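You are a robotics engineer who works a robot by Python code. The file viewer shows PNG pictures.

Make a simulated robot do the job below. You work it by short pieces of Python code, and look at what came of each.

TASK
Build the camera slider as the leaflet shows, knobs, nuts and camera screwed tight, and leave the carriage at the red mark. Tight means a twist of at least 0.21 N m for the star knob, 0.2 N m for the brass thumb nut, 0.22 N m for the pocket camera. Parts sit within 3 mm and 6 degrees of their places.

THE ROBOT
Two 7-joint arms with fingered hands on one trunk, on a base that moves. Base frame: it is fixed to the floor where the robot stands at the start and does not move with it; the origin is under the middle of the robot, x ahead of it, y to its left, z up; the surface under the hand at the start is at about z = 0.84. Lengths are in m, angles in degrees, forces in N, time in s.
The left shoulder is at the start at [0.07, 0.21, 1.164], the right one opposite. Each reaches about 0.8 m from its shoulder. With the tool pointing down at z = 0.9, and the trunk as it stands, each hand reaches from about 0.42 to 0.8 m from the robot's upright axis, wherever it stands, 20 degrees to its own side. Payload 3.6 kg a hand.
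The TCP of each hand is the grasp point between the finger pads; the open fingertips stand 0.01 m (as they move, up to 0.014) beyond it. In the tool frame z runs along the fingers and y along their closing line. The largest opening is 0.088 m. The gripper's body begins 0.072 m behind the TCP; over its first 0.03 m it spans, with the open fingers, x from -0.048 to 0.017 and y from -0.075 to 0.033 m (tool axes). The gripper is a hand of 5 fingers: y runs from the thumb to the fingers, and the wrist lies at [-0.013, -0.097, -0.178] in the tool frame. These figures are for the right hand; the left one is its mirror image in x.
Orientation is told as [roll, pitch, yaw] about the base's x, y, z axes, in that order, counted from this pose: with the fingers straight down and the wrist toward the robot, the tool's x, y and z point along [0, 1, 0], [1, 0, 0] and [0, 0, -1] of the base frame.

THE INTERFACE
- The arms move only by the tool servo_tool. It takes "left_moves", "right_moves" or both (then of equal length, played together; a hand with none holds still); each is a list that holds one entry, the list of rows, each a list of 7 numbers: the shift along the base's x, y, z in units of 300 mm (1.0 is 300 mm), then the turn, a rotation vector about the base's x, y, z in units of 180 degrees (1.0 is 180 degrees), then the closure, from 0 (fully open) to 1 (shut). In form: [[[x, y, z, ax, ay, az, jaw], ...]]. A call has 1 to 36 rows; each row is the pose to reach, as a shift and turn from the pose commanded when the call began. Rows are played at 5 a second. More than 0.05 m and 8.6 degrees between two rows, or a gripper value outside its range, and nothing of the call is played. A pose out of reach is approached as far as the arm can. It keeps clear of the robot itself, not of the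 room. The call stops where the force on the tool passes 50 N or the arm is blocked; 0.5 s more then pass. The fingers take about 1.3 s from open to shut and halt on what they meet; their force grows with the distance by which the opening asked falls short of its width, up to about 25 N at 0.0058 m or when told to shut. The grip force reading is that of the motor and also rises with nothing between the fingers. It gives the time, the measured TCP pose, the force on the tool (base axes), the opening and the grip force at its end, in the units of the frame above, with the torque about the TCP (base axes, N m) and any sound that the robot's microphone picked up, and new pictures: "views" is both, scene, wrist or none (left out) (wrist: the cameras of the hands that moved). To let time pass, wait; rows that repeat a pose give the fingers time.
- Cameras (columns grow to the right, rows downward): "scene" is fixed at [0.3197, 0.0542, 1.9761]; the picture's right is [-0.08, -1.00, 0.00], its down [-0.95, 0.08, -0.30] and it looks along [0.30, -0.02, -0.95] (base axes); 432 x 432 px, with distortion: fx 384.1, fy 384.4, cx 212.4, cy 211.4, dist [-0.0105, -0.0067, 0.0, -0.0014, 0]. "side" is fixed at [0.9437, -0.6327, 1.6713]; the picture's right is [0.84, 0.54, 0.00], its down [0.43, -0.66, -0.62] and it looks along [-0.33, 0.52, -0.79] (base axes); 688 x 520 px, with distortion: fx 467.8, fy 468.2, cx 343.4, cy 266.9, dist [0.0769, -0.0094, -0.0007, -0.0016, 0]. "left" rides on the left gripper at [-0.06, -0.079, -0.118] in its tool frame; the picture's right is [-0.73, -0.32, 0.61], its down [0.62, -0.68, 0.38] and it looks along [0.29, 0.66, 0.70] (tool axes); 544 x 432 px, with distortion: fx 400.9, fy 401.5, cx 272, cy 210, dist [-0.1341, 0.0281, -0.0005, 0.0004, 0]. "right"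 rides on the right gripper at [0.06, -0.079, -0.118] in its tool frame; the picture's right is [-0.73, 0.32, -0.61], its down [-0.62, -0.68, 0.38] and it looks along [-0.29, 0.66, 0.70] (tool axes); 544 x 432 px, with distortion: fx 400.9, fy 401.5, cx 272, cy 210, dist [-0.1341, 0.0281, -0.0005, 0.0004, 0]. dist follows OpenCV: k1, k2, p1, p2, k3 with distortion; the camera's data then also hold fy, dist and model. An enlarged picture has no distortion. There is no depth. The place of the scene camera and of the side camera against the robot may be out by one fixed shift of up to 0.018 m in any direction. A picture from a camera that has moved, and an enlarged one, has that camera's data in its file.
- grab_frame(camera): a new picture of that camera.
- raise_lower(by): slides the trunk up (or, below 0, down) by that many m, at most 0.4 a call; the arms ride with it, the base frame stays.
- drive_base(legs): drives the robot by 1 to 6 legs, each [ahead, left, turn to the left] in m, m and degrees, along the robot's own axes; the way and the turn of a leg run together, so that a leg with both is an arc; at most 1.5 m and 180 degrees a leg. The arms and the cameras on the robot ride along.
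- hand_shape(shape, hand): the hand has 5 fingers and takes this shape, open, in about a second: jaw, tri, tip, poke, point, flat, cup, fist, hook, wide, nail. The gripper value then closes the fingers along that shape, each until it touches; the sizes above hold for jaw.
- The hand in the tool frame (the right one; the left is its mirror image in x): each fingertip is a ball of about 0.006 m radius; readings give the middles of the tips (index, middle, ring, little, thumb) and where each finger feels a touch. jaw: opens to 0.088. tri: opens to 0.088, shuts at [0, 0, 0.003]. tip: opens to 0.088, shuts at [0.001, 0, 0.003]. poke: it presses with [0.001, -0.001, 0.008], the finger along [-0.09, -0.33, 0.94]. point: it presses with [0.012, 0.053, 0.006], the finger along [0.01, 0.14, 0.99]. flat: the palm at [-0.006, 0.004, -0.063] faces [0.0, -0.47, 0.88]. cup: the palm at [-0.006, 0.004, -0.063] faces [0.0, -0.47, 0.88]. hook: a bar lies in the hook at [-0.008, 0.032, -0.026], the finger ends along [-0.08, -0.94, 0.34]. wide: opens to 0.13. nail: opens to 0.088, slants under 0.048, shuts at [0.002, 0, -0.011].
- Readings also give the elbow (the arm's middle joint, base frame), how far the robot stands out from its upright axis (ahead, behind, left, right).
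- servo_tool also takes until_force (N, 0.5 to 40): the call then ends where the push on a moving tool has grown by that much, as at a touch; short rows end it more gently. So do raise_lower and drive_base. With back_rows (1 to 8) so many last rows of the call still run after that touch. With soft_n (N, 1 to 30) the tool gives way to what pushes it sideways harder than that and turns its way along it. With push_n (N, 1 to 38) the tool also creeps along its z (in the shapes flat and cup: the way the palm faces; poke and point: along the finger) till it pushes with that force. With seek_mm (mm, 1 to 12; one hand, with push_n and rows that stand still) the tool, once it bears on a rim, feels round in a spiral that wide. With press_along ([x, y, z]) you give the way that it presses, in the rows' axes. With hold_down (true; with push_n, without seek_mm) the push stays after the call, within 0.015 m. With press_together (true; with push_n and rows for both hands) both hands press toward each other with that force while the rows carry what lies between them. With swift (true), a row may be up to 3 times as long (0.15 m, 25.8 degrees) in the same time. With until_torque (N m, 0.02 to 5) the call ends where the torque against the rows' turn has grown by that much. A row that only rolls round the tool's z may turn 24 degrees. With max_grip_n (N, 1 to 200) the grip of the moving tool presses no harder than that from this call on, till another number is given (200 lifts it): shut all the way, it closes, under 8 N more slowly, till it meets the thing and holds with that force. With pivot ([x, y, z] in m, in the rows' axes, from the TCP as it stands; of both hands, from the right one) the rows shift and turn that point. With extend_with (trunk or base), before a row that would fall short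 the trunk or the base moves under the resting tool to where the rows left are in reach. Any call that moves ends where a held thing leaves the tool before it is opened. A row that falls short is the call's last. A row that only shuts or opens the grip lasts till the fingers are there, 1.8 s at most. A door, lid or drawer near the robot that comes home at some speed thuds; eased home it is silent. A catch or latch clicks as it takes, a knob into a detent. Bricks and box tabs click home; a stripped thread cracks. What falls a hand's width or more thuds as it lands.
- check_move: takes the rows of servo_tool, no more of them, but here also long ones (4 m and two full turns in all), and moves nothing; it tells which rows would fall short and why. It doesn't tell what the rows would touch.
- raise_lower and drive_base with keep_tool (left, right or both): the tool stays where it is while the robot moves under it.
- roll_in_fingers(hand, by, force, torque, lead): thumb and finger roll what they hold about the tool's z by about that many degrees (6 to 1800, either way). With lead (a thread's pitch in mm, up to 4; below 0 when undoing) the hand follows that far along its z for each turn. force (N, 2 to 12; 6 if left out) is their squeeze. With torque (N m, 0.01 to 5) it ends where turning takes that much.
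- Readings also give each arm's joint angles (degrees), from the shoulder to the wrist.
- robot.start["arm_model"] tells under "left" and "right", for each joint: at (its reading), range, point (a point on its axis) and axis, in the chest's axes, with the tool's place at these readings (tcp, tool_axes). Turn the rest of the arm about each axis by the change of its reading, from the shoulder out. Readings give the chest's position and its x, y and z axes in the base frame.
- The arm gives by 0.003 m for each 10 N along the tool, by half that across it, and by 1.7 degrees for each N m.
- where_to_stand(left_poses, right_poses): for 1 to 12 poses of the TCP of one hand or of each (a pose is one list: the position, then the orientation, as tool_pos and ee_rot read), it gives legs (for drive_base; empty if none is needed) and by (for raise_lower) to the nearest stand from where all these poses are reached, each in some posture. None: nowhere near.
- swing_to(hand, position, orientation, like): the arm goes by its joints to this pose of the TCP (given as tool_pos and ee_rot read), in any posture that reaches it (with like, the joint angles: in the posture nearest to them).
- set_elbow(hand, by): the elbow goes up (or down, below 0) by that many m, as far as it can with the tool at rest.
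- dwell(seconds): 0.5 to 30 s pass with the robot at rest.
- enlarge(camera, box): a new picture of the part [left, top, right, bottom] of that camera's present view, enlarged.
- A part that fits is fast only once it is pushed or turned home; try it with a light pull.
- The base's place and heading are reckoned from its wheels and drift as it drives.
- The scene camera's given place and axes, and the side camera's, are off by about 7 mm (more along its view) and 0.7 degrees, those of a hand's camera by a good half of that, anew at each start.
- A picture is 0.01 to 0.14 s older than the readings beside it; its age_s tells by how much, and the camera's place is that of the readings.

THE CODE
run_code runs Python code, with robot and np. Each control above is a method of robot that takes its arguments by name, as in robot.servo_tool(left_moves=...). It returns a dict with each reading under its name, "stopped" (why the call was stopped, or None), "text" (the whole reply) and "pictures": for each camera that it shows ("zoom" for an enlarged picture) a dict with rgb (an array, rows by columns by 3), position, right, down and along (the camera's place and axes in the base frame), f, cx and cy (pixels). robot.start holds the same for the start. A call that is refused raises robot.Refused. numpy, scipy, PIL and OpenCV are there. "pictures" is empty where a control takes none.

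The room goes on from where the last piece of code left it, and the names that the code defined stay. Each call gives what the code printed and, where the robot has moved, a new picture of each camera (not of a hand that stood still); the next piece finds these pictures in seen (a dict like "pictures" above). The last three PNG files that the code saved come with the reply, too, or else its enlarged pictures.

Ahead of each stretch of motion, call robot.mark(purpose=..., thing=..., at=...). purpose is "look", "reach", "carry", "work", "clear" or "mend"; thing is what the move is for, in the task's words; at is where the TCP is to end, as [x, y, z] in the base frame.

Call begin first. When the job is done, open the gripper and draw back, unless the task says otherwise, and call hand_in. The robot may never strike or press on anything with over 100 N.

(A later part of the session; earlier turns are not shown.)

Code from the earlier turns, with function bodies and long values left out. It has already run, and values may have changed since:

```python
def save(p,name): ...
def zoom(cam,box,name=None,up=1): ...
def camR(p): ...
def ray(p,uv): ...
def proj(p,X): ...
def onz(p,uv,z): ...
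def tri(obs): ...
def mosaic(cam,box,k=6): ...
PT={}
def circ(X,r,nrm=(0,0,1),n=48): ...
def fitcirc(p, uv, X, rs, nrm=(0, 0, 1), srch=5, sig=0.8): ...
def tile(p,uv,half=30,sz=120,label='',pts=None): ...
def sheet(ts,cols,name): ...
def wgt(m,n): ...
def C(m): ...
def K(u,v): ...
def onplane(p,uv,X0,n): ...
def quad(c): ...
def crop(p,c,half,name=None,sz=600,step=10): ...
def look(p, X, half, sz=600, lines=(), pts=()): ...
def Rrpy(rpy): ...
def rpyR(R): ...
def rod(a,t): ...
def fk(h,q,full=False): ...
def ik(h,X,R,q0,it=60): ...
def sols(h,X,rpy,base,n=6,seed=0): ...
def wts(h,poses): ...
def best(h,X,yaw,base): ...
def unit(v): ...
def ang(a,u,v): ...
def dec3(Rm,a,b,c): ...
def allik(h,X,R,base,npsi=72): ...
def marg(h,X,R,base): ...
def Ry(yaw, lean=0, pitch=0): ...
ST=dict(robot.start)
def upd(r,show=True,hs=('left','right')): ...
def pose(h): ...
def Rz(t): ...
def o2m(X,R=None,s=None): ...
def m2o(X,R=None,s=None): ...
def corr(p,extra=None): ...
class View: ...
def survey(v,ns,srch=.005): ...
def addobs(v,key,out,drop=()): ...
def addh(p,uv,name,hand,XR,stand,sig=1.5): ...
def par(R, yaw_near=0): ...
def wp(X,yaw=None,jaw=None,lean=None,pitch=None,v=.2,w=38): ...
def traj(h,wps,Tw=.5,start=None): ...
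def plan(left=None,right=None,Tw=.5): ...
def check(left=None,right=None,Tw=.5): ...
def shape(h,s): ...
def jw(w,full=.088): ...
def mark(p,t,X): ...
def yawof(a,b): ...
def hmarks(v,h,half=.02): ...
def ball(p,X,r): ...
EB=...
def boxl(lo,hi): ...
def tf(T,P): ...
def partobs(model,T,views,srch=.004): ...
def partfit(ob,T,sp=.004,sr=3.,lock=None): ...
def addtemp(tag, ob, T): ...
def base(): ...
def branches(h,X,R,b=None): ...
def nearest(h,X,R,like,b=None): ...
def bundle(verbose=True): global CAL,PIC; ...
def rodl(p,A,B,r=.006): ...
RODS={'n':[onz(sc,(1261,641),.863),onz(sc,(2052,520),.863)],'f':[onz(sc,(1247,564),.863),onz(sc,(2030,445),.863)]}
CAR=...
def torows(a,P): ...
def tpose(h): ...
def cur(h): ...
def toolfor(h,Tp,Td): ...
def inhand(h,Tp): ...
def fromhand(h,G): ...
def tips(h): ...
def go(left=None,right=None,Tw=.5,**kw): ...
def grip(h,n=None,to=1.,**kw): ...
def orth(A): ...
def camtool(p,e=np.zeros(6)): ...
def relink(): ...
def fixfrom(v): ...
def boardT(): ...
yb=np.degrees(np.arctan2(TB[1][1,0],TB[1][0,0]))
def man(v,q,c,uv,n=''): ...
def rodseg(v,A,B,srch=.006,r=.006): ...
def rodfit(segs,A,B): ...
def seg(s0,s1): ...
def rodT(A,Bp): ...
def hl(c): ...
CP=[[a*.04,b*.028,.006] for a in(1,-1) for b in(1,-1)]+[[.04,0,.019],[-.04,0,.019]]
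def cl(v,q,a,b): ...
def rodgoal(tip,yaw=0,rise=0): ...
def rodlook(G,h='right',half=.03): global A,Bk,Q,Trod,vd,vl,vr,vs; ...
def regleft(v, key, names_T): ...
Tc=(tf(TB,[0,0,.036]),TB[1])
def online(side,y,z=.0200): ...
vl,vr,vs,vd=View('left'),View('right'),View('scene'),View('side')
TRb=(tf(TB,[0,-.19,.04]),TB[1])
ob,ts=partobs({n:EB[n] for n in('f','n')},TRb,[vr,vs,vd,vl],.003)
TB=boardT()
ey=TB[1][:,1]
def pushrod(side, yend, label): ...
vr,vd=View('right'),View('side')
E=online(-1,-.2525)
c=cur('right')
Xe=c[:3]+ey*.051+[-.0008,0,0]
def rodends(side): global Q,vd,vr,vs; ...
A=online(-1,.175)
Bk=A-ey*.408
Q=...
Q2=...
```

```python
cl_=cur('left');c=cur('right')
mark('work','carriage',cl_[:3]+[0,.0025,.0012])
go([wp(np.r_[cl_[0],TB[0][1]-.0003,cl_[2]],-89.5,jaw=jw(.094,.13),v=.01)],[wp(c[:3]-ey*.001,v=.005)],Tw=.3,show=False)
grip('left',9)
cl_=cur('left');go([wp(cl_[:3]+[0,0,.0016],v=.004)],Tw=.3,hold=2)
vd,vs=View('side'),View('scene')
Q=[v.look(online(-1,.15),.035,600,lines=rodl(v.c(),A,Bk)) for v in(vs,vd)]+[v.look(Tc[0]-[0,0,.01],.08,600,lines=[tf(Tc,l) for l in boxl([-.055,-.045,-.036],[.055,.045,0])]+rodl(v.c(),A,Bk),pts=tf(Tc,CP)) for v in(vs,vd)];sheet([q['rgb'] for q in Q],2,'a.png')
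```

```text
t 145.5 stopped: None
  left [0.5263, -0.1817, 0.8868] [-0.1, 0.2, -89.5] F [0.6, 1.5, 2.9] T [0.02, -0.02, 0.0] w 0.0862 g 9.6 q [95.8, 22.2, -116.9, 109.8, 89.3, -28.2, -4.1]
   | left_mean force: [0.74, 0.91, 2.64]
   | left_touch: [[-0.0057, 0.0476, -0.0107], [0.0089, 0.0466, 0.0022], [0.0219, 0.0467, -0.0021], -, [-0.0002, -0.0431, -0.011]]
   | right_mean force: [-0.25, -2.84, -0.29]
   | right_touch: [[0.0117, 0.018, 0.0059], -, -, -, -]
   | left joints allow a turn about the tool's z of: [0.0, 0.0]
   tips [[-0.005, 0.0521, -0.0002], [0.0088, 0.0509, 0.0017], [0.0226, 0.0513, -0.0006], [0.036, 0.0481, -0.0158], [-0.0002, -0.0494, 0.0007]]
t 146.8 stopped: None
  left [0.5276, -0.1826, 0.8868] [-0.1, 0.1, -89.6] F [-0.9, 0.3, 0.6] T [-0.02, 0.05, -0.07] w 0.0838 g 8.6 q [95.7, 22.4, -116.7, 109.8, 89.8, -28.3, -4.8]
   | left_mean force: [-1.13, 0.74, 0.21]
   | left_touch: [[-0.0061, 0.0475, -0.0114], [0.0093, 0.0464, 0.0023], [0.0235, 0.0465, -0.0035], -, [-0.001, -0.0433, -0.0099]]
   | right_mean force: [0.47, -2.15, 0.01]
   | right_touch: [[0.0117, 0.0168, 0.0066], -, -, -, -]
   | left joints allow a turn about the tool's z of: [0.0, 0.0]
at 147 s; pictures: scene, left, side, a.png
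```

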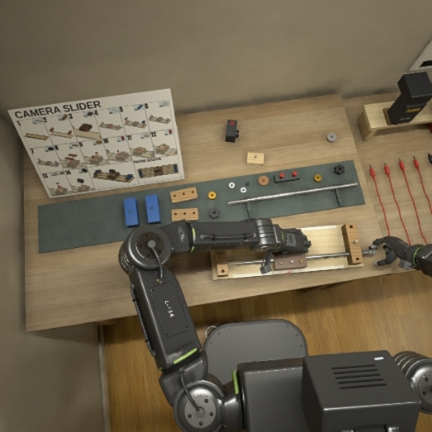

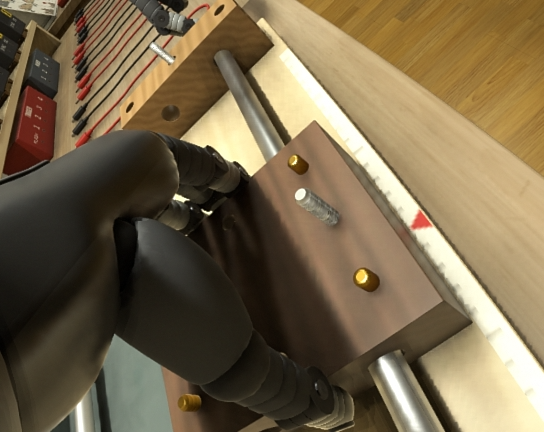

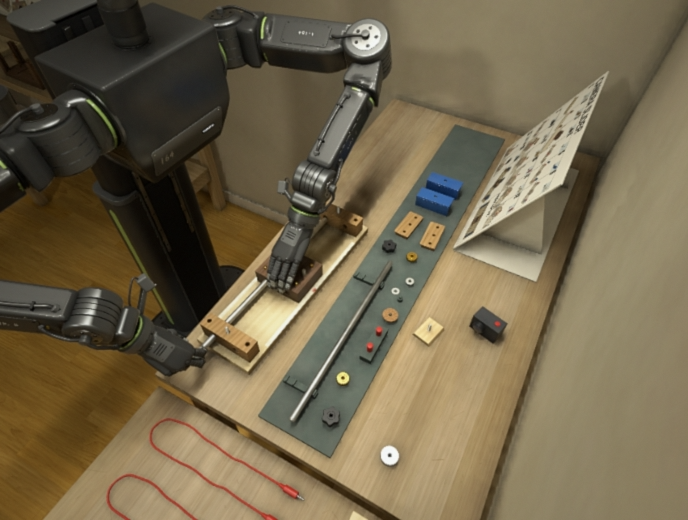

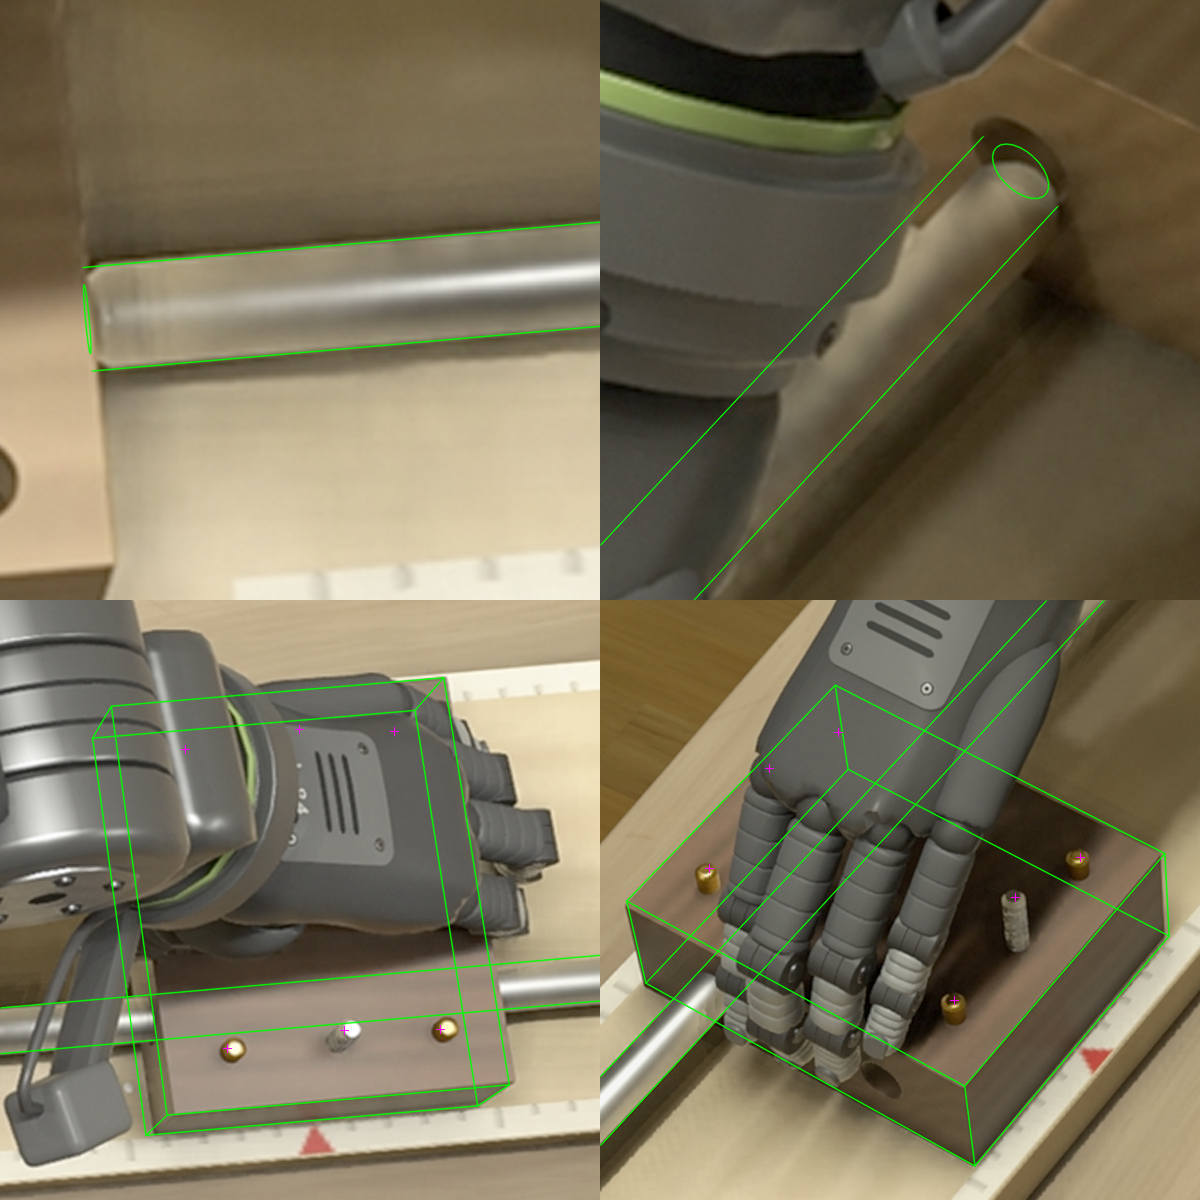

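```python
cl_=cur('left');c=cur('right');go([wp(cl_[:3]+[0,0,.0024],v=.004)],[wp(c[:3]-ey*.0012,v=.004)],Tw=.3,hold=2)
vd,vs=View('side'),View('scene')
Q=[v.look(online(-1,.165),.02,600,lines=rodl(v.c(),A,Bk)) for v in(vs,vd)];sheet([q['rgb'] for q in Q],2,'a.png')
```

```text
t 148.7 stopped: None
  left [0.5265, -0.1811, 0.8885] [-0.1, 0.1, -89.5] F [0.1, 0.8, -2.1] T [-0.01, 0.01, -0.01] w 0.0845 g 9.4 q [95.9, 22.5, -116.6, 110.1, 89.5, -28.3, -4.2]
  right [0.4865, -0.4279, 0.8849] [24.8, 15.0, -0.6] F [0.3, -0.6, 0.7] T [-0.03, -0.02, -0.02] w 0.0221 g 0.1 q [98.1, 97.7, -121.2, 128.5, 79.0, -41.8, 42.4]
   | left_mean force: [0.19, -0.09, -2.72]
   | left_touch: [[-0.0048, 0.0465, -0.0082], [0.0086, 0.0468, 0.0025], [0.0232, 0.046, -0.0042], -, [-0.0007, -0.043, -0.0093]]
   | right_mean force: [0.12, -0.35, -0.08]
   | right_touch: [[0.0111, 0.019, 0.0079], -, -, -, -]
   | left joints allow a turn about the tool's z of: [0.0, 0.0]
   | right joints allow a turn about the tool's z of: [110.0, -110.0]
at 149 s; pictures: scene, side, a.png
```

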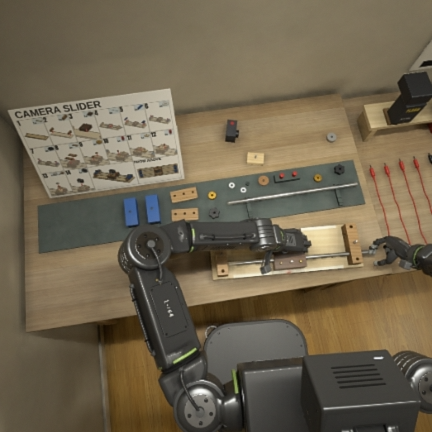

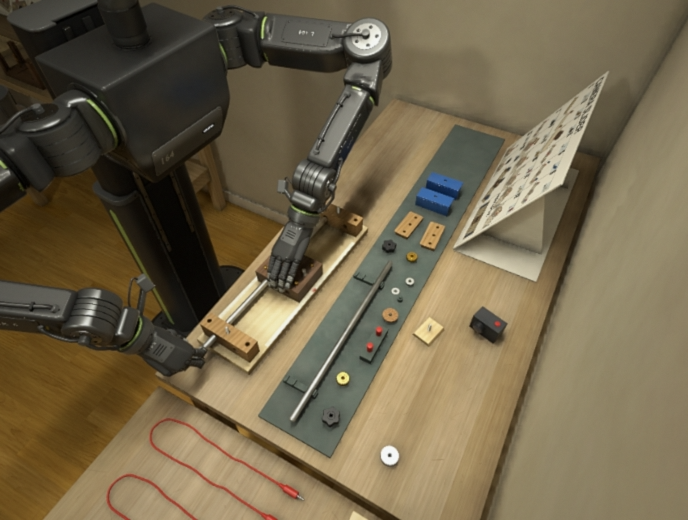

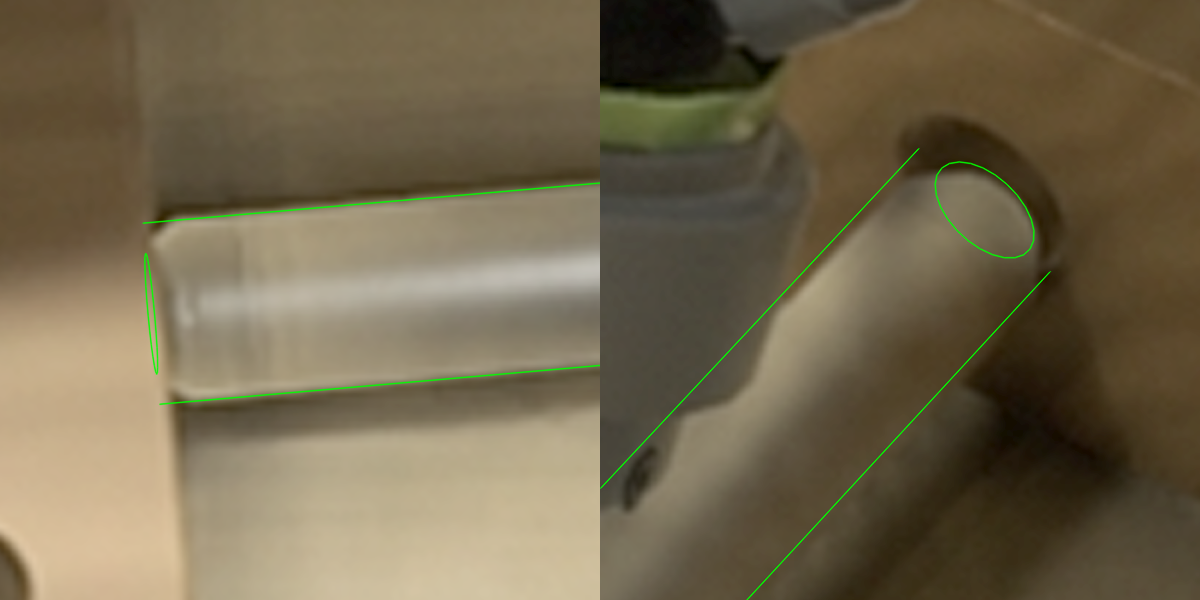

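```python
c=cur('right');Xe=c[:3]+ey*.0295+[.0005,0,.0003]
mark('work','first rod',Xe)
r=go(None,[wp(c[:3]+ey*.008,v=.008),wp(Xe,v=.018)],Tw=.3,until_force=5)
rodends(-1)
```

```text
t 151.6 stopped: None
  right [0.4891, -0.4008, 0.8848] [24.8, 15.0, -0.6] F [0.0, 0.2, -0.1] T [-0.04, 0.02, -0.02] w 0.0225 g 0.0 q [97.0, 93.8, -121.4, 131.7, 72.1, -41.1, 52.7]
   | left_touch: [[-0.0042, 0.0484, -0.0098], [0.0076, 0.0485, 0.0025], [0.0229, 0.0471, -0.0041], -, [-0.0007, -0.0414, -0.0082]]
   | right_touch: [[0.0112, 0.017, 0.0098], -, -, -, -]
   | right joints allow a turn about the tool's z of: [120.0, -20.0]
at 152 s; pictures: scene, right, side, a.png
```

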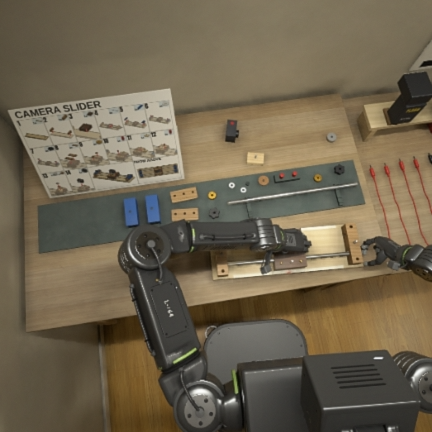

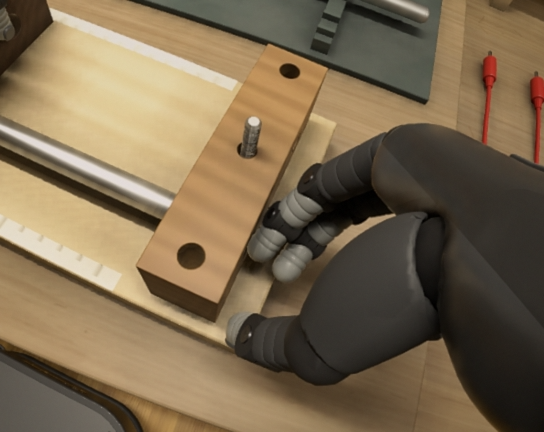

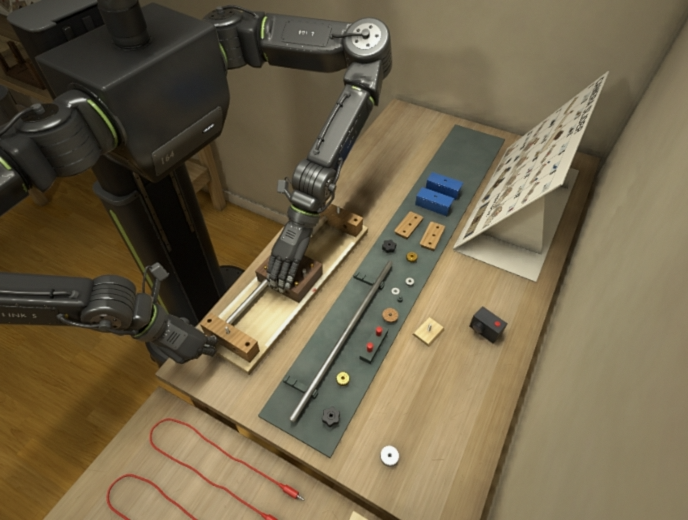

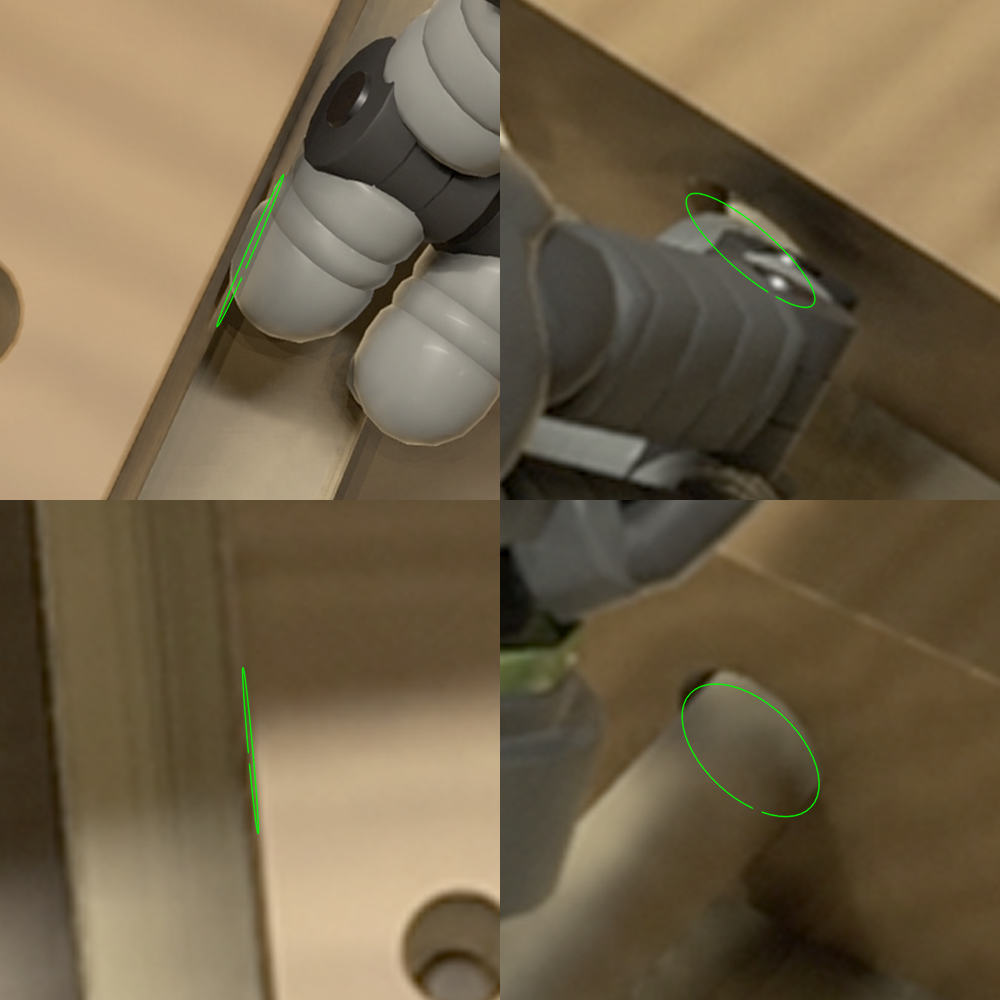

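```python
c=cur('right');cl_=cur('left')
gR=np.mean(RODS['f'],0);yR=float(np.degrees(np.arctan2(*(RODS['f'][0]-RODS['f'][1])[1::-1])))-90;Xg=gR-Ry(yR,0,15)@[0,0,.0022]
pr=[wp(c[:3]+[0,-.025,.01],v=.06),wp([.53,-.45,.945],lean=12,v=.12,w=25),wp([.67,-.33,.95],yR,lean=0,v=.17),wp(Xg+[0,0,.05],jaw=jw(.024),v=.14),wp(Xg+[0,0,.028],v=.06)]
pl=[wp(cl_[:3]-[0,0,.003],v=.008),wp(None,jaw=jw(.098,.13)),wp(np.r_[.5255,TB[0][1],.8875],-89.5,lean=6,pitch=0,v=.01,w=10)]
r=check(pl,pr+[wp(Xg)])
if 'every row' in r['text']:
    mark('reach','second rod',Xg);go(pl,pr)
    vr,vd,vs=View('right'),View('side'),View('scene');o2,t2=survey(vr,['cork','w2','w1'],.003);sheet(t2,4,'b.png')
    E=online(-1,-.205);Q=[vr.look(gR,.04,500,lines=rodl(vr.c(),*RODS['f'])),vd.look(RODS['f'][1],.02,500,lines=rodl(vd.c(),*RODS['f'])),vd.look(E,.02,500,lines=[circ(E,.0066,(0,1,0))])];sheet([q['rgb'] for q in Q],3,'a.png')
```

```text
20 rows: every row is in reach
left fingertips at the last pose, as now bent (base frame): [[0.523, -0.236, 0.887], [0.535, -0.235, 0.886], [0.549, -0.235, 0.89], [0.561, -0.231, 0.907], [0.526, -0.135, 0.886]]
right fingertips at the last pose, as now bent (base frame): [[0.722, -0.223, 0.858], [0.723, -0.237, 0.858], [0.715, -0.252, 0.912], [0.716, -0.262, 0.917], [0.69, -0.233, 0.868]]
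t 155.9 stopped: None
  left [0.5261, -0.1818, 0.8875] [5.9, -0.2, -89.4] F [0.0, -1.6, 0.2] T [-0.06, -0.02, 0.03] w 0.0982 g 0.0 q [96.8, 22.2, -118.1, 114.4, 71.1, -27.7, 10.7]
  right [0.7089, -0.2321, 0.8947] [-0.1, 15.2, 4.0] F [-0.5, 0.1, 0.1] T [-0.02, -0.04, 0.01] w 0.0239 g 0.1 q [93.4, 29.3, -109.9, 86.9, 74.1, -59.8, 60.3]
   | left_touch: [[-0.0058, 0.0472, -0.0111], -, -, -, -]
   | left joints allow a turn about the tool's z of: [0.0, -60.0]
   | right joints allow a turn about the tool's z of: [70.0, -90.0]
at 156 s; pictures: scene, right, left, side, b.png, a.png
```

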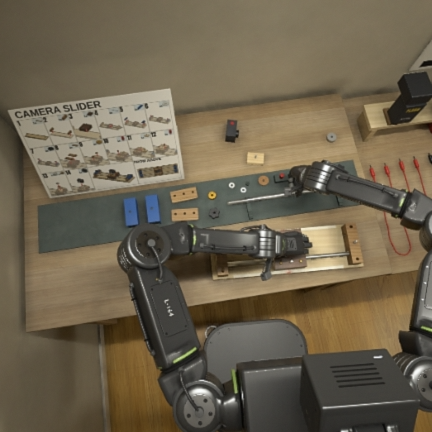

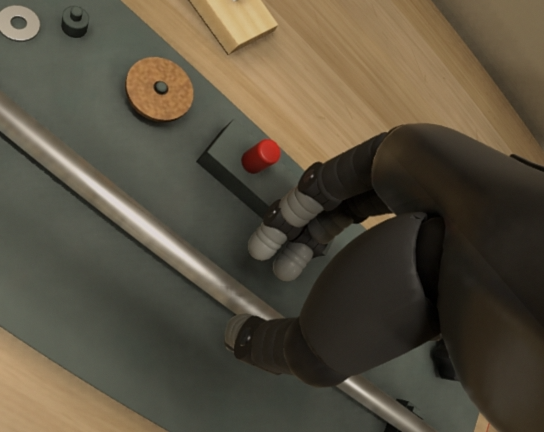

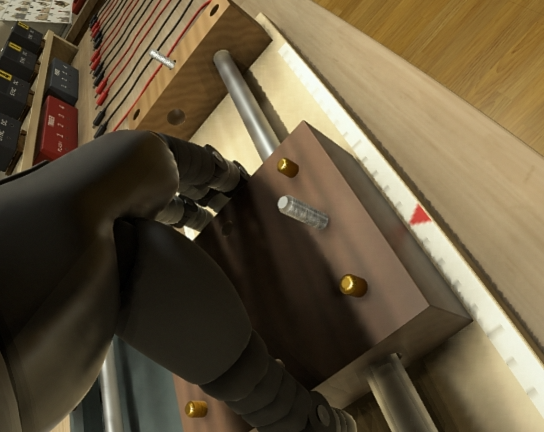

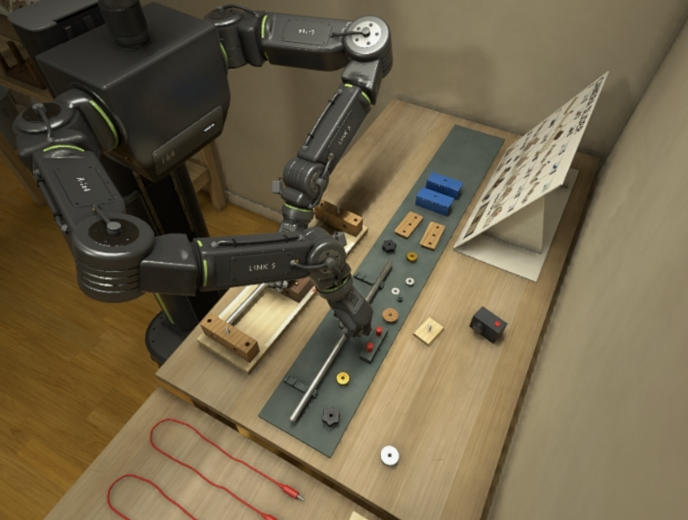

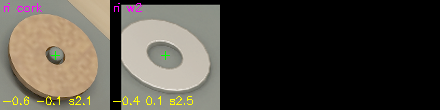

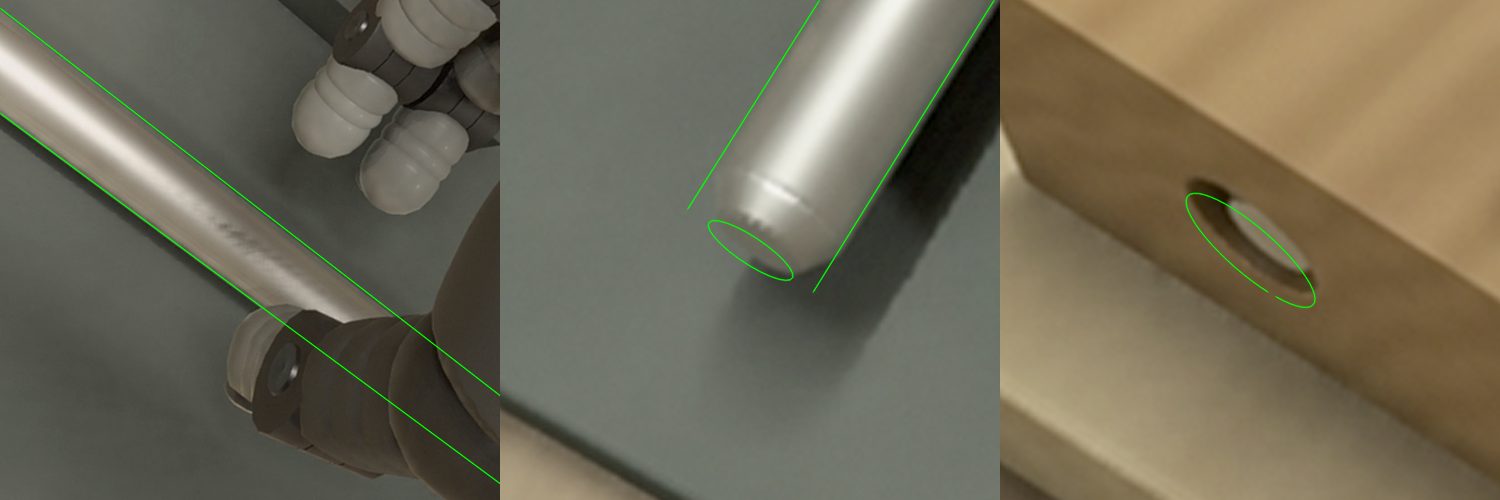

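```python
addobs(vr,'right5',{'cork':o2['cork']});bundle(False);fixfrom(vr)
go(None,[wp(Xg,yR,pitch=15,jaw=jw(.022),v=.03)],Tw=.3,until_force=4)
if not ST['stopped']:
    grip('right',8);X,R=tpose('right');Trod=rodT(*RODS['f']);Grod=inhand('right',Trod);print('rod centre in tool',R.T@(gR-X))
    hole=online(1,-.204,.0203)
    Xb,ob_=toolfor('right',Trod,rodgoal(hole+[0,-.016,.006]))
    pr=[wp(X+[0,0,.035],v=.04),wp([.685,-.45,.925],v=.13),wp([.64,Xb[1],.92],v=.12,w=10,**ob_),wp(Xb+[0,0,.015],v=.09),wp(Xb,v=.04)]
    mark('carry','second rod',Xb);go(None,pr,Tw=.8,hold=2);print(ST['right_fingertips']);rodlook(Grod)
```

```text
right true-read [-1.   0.9 -1.4] true [ 0.7079 -0.2312  0.8933]
t 158.7 stopped: None
  right [0.7063, -0.231, 0.8664] [-0.1, 14.9, 3.8] F [-1.1, 0.4, -0.1] T [0.02, 0.01, -0.05] w 0.0227 g 0.0 q [90.8, 28.6, -111.7, 86.1, 71.0, -56.9, 62.9]
   | left_touch: [[-0.0062, 0.0457, -0.0112], -, -, -, -]
   | right joints allow a turn about the tool's z of: [70.0, -90.0]
t 160.7 stopped: None
  right [0.7063, -0.2312, 0.8663] [-0.1, 14.9, 3.8] F [0.0, -0.3, -0.2] T [0.0, 0.0, 0.02] w 0.0118 g 8.4 q [90.8, 28.6, -111.7, 86.1, 71.0, -56.9, 62.8]
   | left_mean force: [-0.1, -0.67, 0.4]
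   | left_touch: [[-0.0064, 0.0466, -0.0108], -, -, -, -]
   | right_mean force: [0.44, 0.22, 0.02]
   | right_touch: [[0.0066, 0.0084, 0.0028], [-0.0083, 0.0091, 0.0026], -, -, [-0.0007, -0.0033, 0.0018]]
   | right joints allow a turn about the tool's z of: [70.0, -90.0]
   tips [[0.0069, 0.0128, 0.0029], [-0.0078, 0.0127, 0.0033], [-0.0216, -0.0058, -0.0509], [-0.0305, -0.0073, -0.0569], [-0.0003, -0.0067, 0.0022]]
rod centre in tool [-0.0003  0.0006  0.0026]
t 168.0 stopped: None
  right [0.5576, -0.6079, 0.8889] [-0.2, 14.9, -0.4] F [-0.7, 0.7, -0.4] T [-0.01, -0.02, -0.01] w 0.0114 g 8.0 q [92.5, 90.3, -108.2, 100.9, 81.3, -52.9, 13.6]
   | left_mean force: [0.01, -0.32, -0.04]
   | right_mean force: [-0.15, -0.05, -0.37]
   | right_touch: [[0.0065, 0.0091, 0.0025], [-0.0075, 0.009, 0.0019], -, -, [0.0004, -0.0029, 0.0014]]
   | right joints allow a turn about the tool's z of: [70.0, -70.0]
[[0.0069, 0.0128, 0.0029], [-0.0078, 0.0127, 0.0033], [-0.0207, -0.0044, -0.0553], [-0.0312, -0.0054, -0.0595], [-0.0003, -0.0067, 0.0022]]
at 168 s; pictures: scene, right, side, a.png
```

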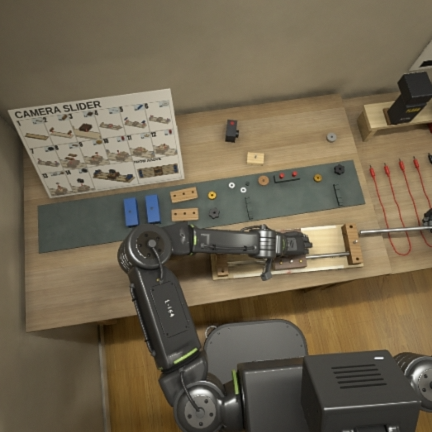

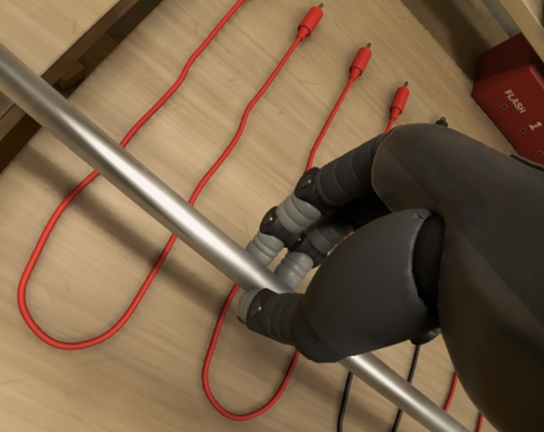

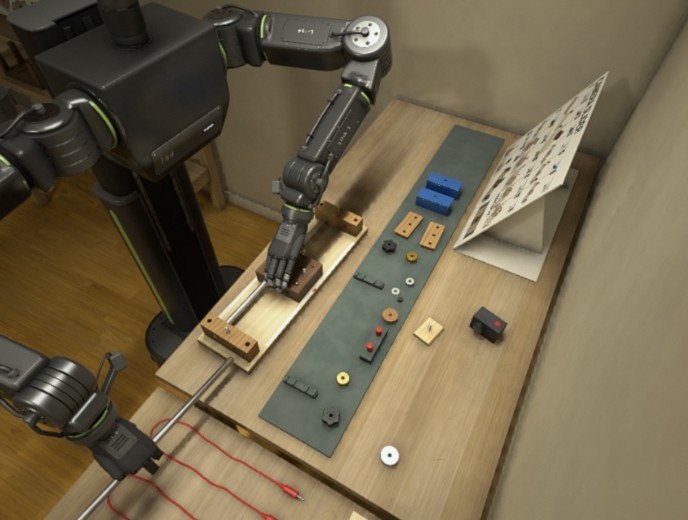

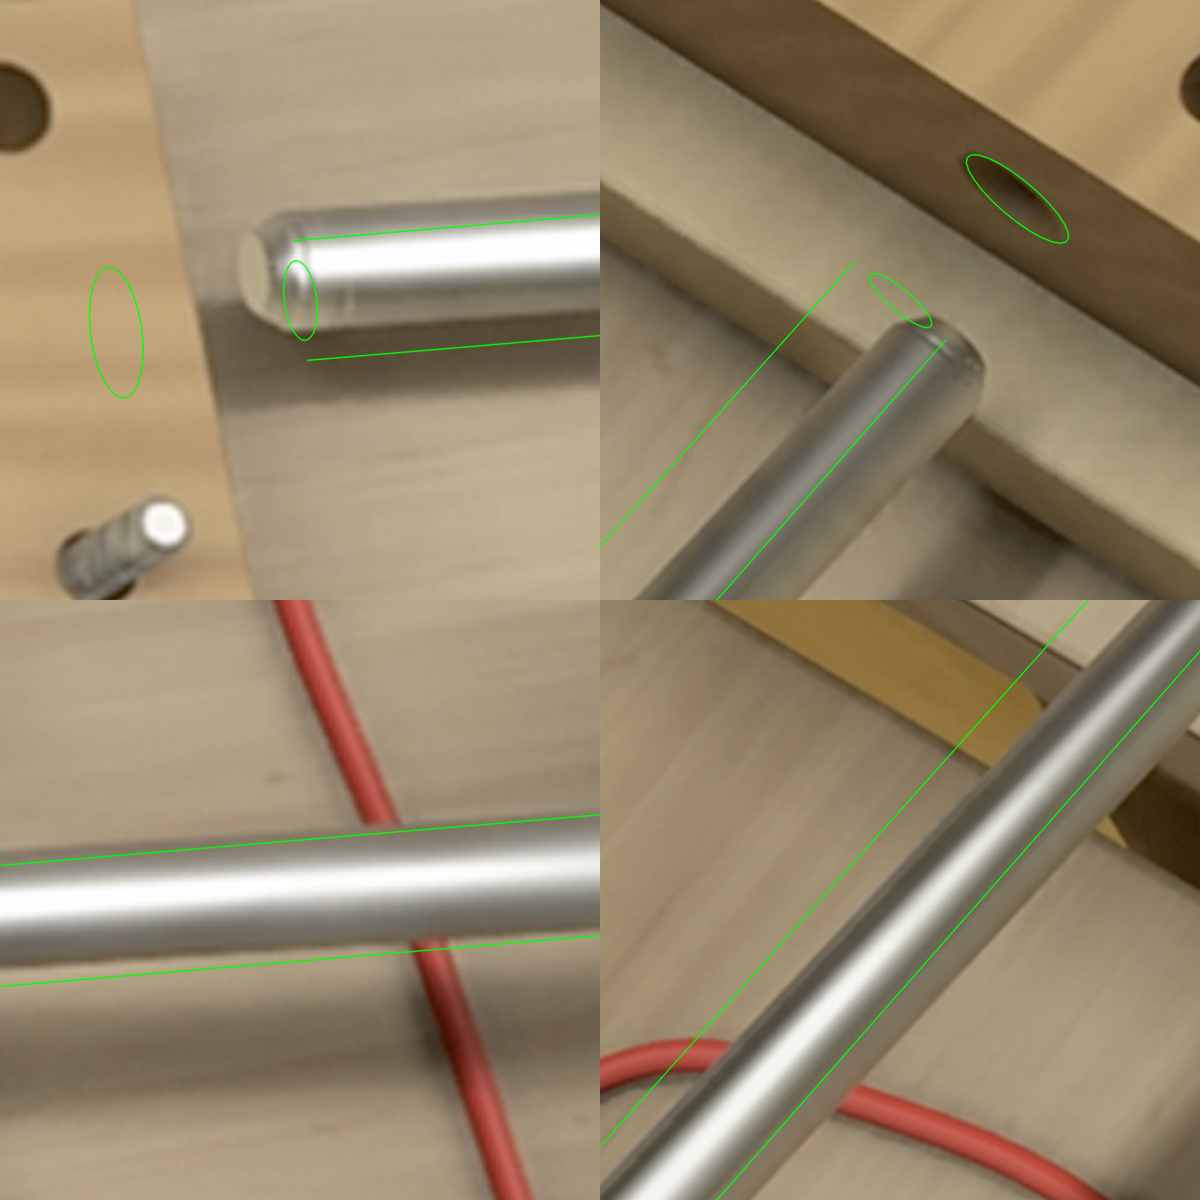

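```python
A,e=tri([(vs.c(),vs.tov(Q[0],(254,276))),(vd.c(),vd.tov(Q[1],(354,343)))]);print(A,e)
segs=[cl(vs,Q[0],(300,270),(590,251)),cl(vd,Q[1],(330,371),(122,597)),cl(vs,Q[2],(10,307),(590,272)),cl(vd,Q[3],(590,30),(80,572))]
A,Bk=rodfit(segs,A,A+[-.003,-.408,.012]);Trod=rodT(A,Bk);Grod=inhand('right',Trod)
Xb,ob_=toolfor('right',Trod,rodgoal(hole+[0,-.005,0],0,0));print(Xb,ob_)
mark('work','second rod',Xb+ey*.155)
r=go(None,[wp(Xb,v=.012,w=3,**ob_),wp(Xb+ey*.02,v=.012),wp(Xb+ey*.152,v=.025)],Tw=.4,until_force=3);print(ST['right_fingertips'])
rodlook(Grod,half=.025)
```

```text
[ 0.563  -0.4021  0.8792] [0.03, 0.03]
rod tip [ 0.5633 -0.4021  0.8791] rear [ 0.5509 -0.8101  0.8937] yaw -1.75 rise -2.04 res [ 0.03  0.09  0.14 -0.3  -0.26  0.14  0.21 -0.05]
[ 0.5581 -0.5969  0.883 ] {'yaw': np.float64(1.6935759937223247), 'lean': np.float64(1.9126542664366677), 'pitch': np.float64(14.842355818892168)}
t 177.3 stopped: None
  right [0.5591, -0.4463, 0.8827] [2.1, 14.6, 1.6] F [-0.2, 0.3, -0.7] T [0.01, -0.02, 0.01] w 0.0108 g 7.7 q [87.2, 79.6, -105.5, 120.6, 64.5, -57.0, 47.9]
   | right_touch: [[0.0077, 0.0093, 0.0031], [-0.0077, 0.0083, 0.0025], -, -, [0.0, -0.0024, 0.0017]]
   | right joints allow a turn about the tool's z of: [80.0, -100.0]
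[[0.0079, 0.0123, 0.0028], [-0.0078, 0.0127, 0.0033], [-0.0207, -0.0044, -0.0553], [-0.0312, -0.0054, -0.0595], [-0.0004, -0.0078, 0.0014]]
at 177 s; pictures: scene, right, side, a.png
```

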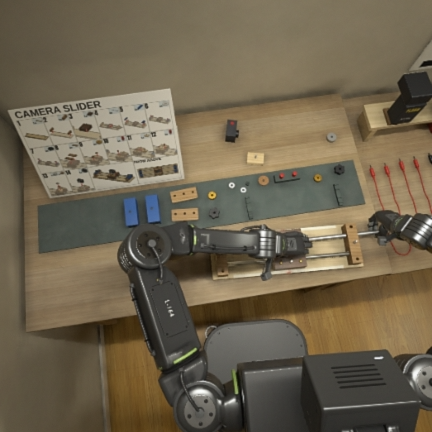

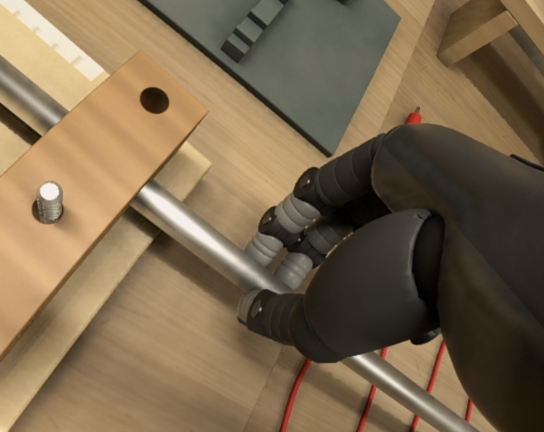

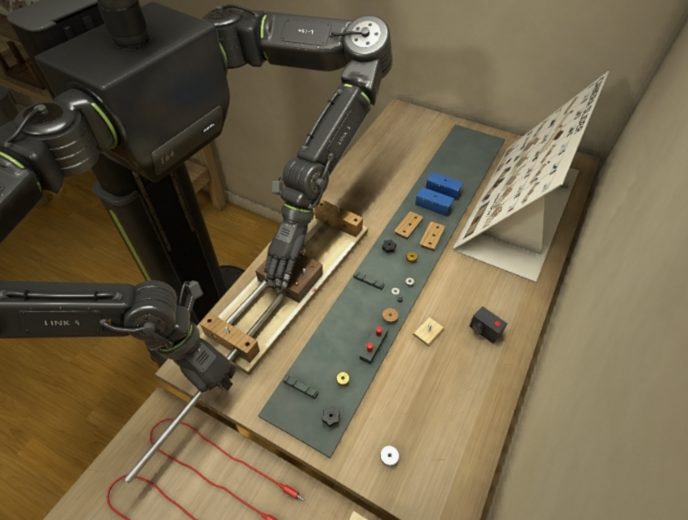

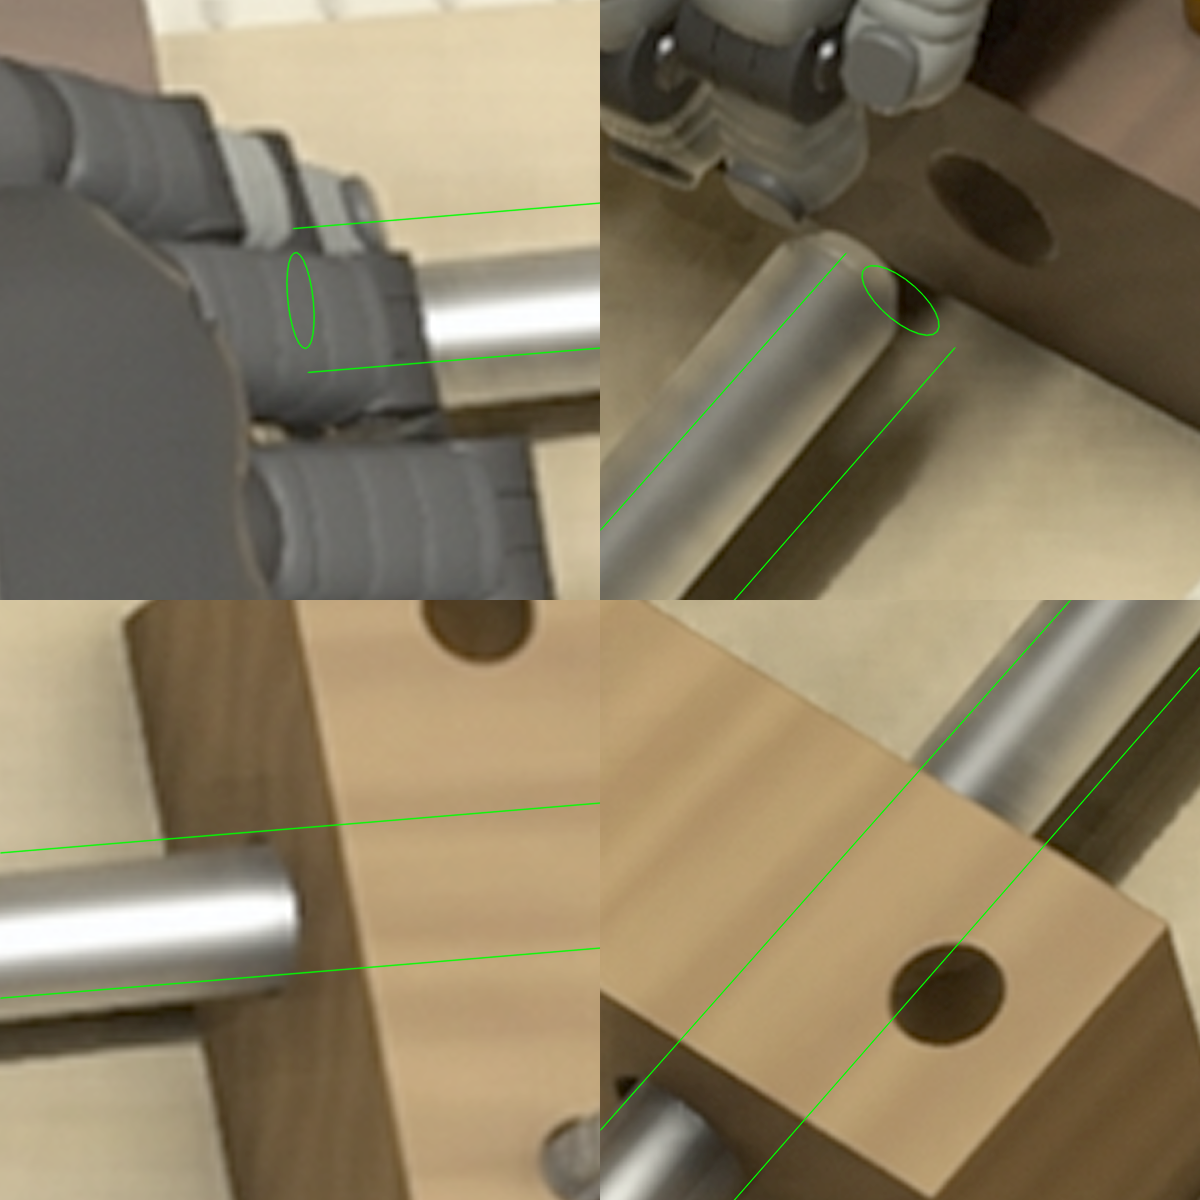

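```python
Q3=[vd.look(tf(Trod,[0,-.33,0]),.06,600,lines=rodl(vd.c(),A,Bk)),vs.look(tf(Trod,[0,-.17,0]),.025,600,lines=rodl(vs.c(),A,Bk)),vr.look(tf(Trod,[0,-.175,0]),.025,600,lines=rodl(vr.c(),A,Bk)),vr.look(tf(Trod,[0,-.28,0]),.03,600,lines=rodl(vr.c(),A,Bk))];sheet([q['rgb'] for q in Q3],2,'a.png')
ob,ts=partobs({'f':EB['f']},TRb,[vr,vs,vd],.003);ob2,ts2=partobs({'rf':CAR['rf']},Tc,[vd],.004);sheet(ts+ts2,4,'b.png')
print(onplane(vd.c(),ob2[0][2],tf(TB,[0,-.047,0]),ey),online(1,-.047,.019))
```

```text
[ 0.5612 -0.2296  0.8826] [ 0.5588 -0.2296  0.8791]
at 177 s; pictures: a.png, b.png
```

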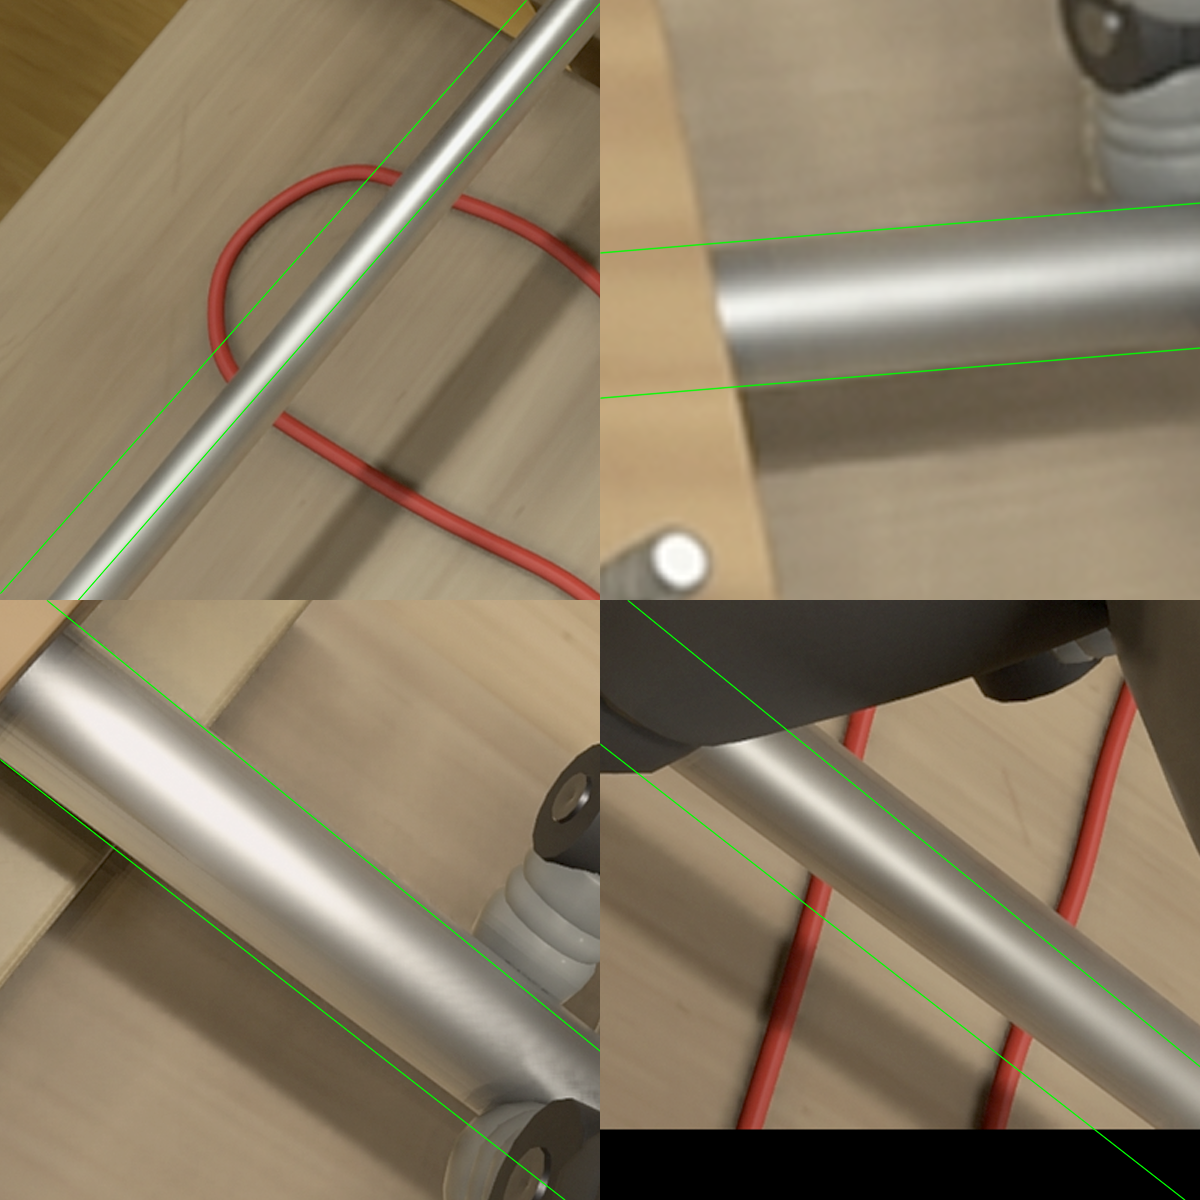

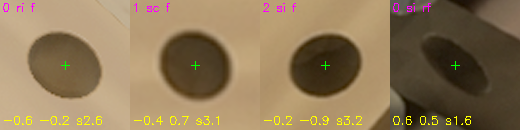

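```python
segs=[cl(vs,Q[0],(450,337),(590,321)),cl(vd,Q[1],(240,290),(30,543)),cl(vs,Q[2],(10,341),(230,318)),cl(vd,Q[3],(520,20),(385,172)),cl(vd,Q3[0],(575,10),(92,594)),cl(vs,Q3[1],(140,317),(590,273)),cl(vr,Q3[2],(40,102),(450,422)),cl(vr,Q3[3],(160,148),(590,480))]
A,Bk=rodfit(segs,A,Bk);Trod=rodT(A,Bk);Grod=inhand('right',Trod)
ytip=np.dot(A-TB[0],ey);goal=rodgoal(online(1,-.0505,.0193)+[.0003,0,0],-.15,-.3);Xb,ob_=toolfor('right',Trod,goal);print(ytip,Xb-cur('right')[:3],ob_,tf(goal,[0,-.14,0]),online(1,-.19,.0203))
r=go(None,[wp(Xb-ey*.004,v=.006,w=2,**ob_),wp(Xb,v=.01)],Tw=.3,until_force=3);rodlook(Grod,half=.02)
```

```text
rod tip [ 0.555  -0.2403  0.8819] rear [ 0.5641 -0.6483  0.8764] yaw 1.28 rise 0.78 res [ 0.16  0.11 -0.13 -0.1  -0.41 -0.32 -0.15  0.44  0.03 -0.12  0.06  0.51  0.08  0.68 -1.   -0.63]
-0.05769823654002611 [-0.0017  0.0072  0.0014] {'yaw': np.float64(-0.30693776886343077), 'lean': np.float64(0.9799897255452302), 'pitch': np.float64(14.603381387492947)} [ 0.5582 -0.3731  0.8802] [ 0.5583 -0.3726  0.8804]
t 179.6 stopped: None
  right [0.5562, -0.4368, 0.8844] [0.8, 14.9, 0.0] F [-0.2, 0.4, 0.1] T [0.04, 0.01, 0.0] w 0.0107 g 8.1 q [86.3, 78.1, -105.5, 121.8, 61.2, -59.0, 52.8]
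   | right_touch: [[0.0079, 0.0089, 0.0015], [-0.008, 0.0092, 0.003], -, -, [0.0002, -0.0027, 0.002]]
   | right joints allow a turn about the tool's z of: [70.0, -110.0]
at 180 s; pictures: scene, right, side, a.png
```

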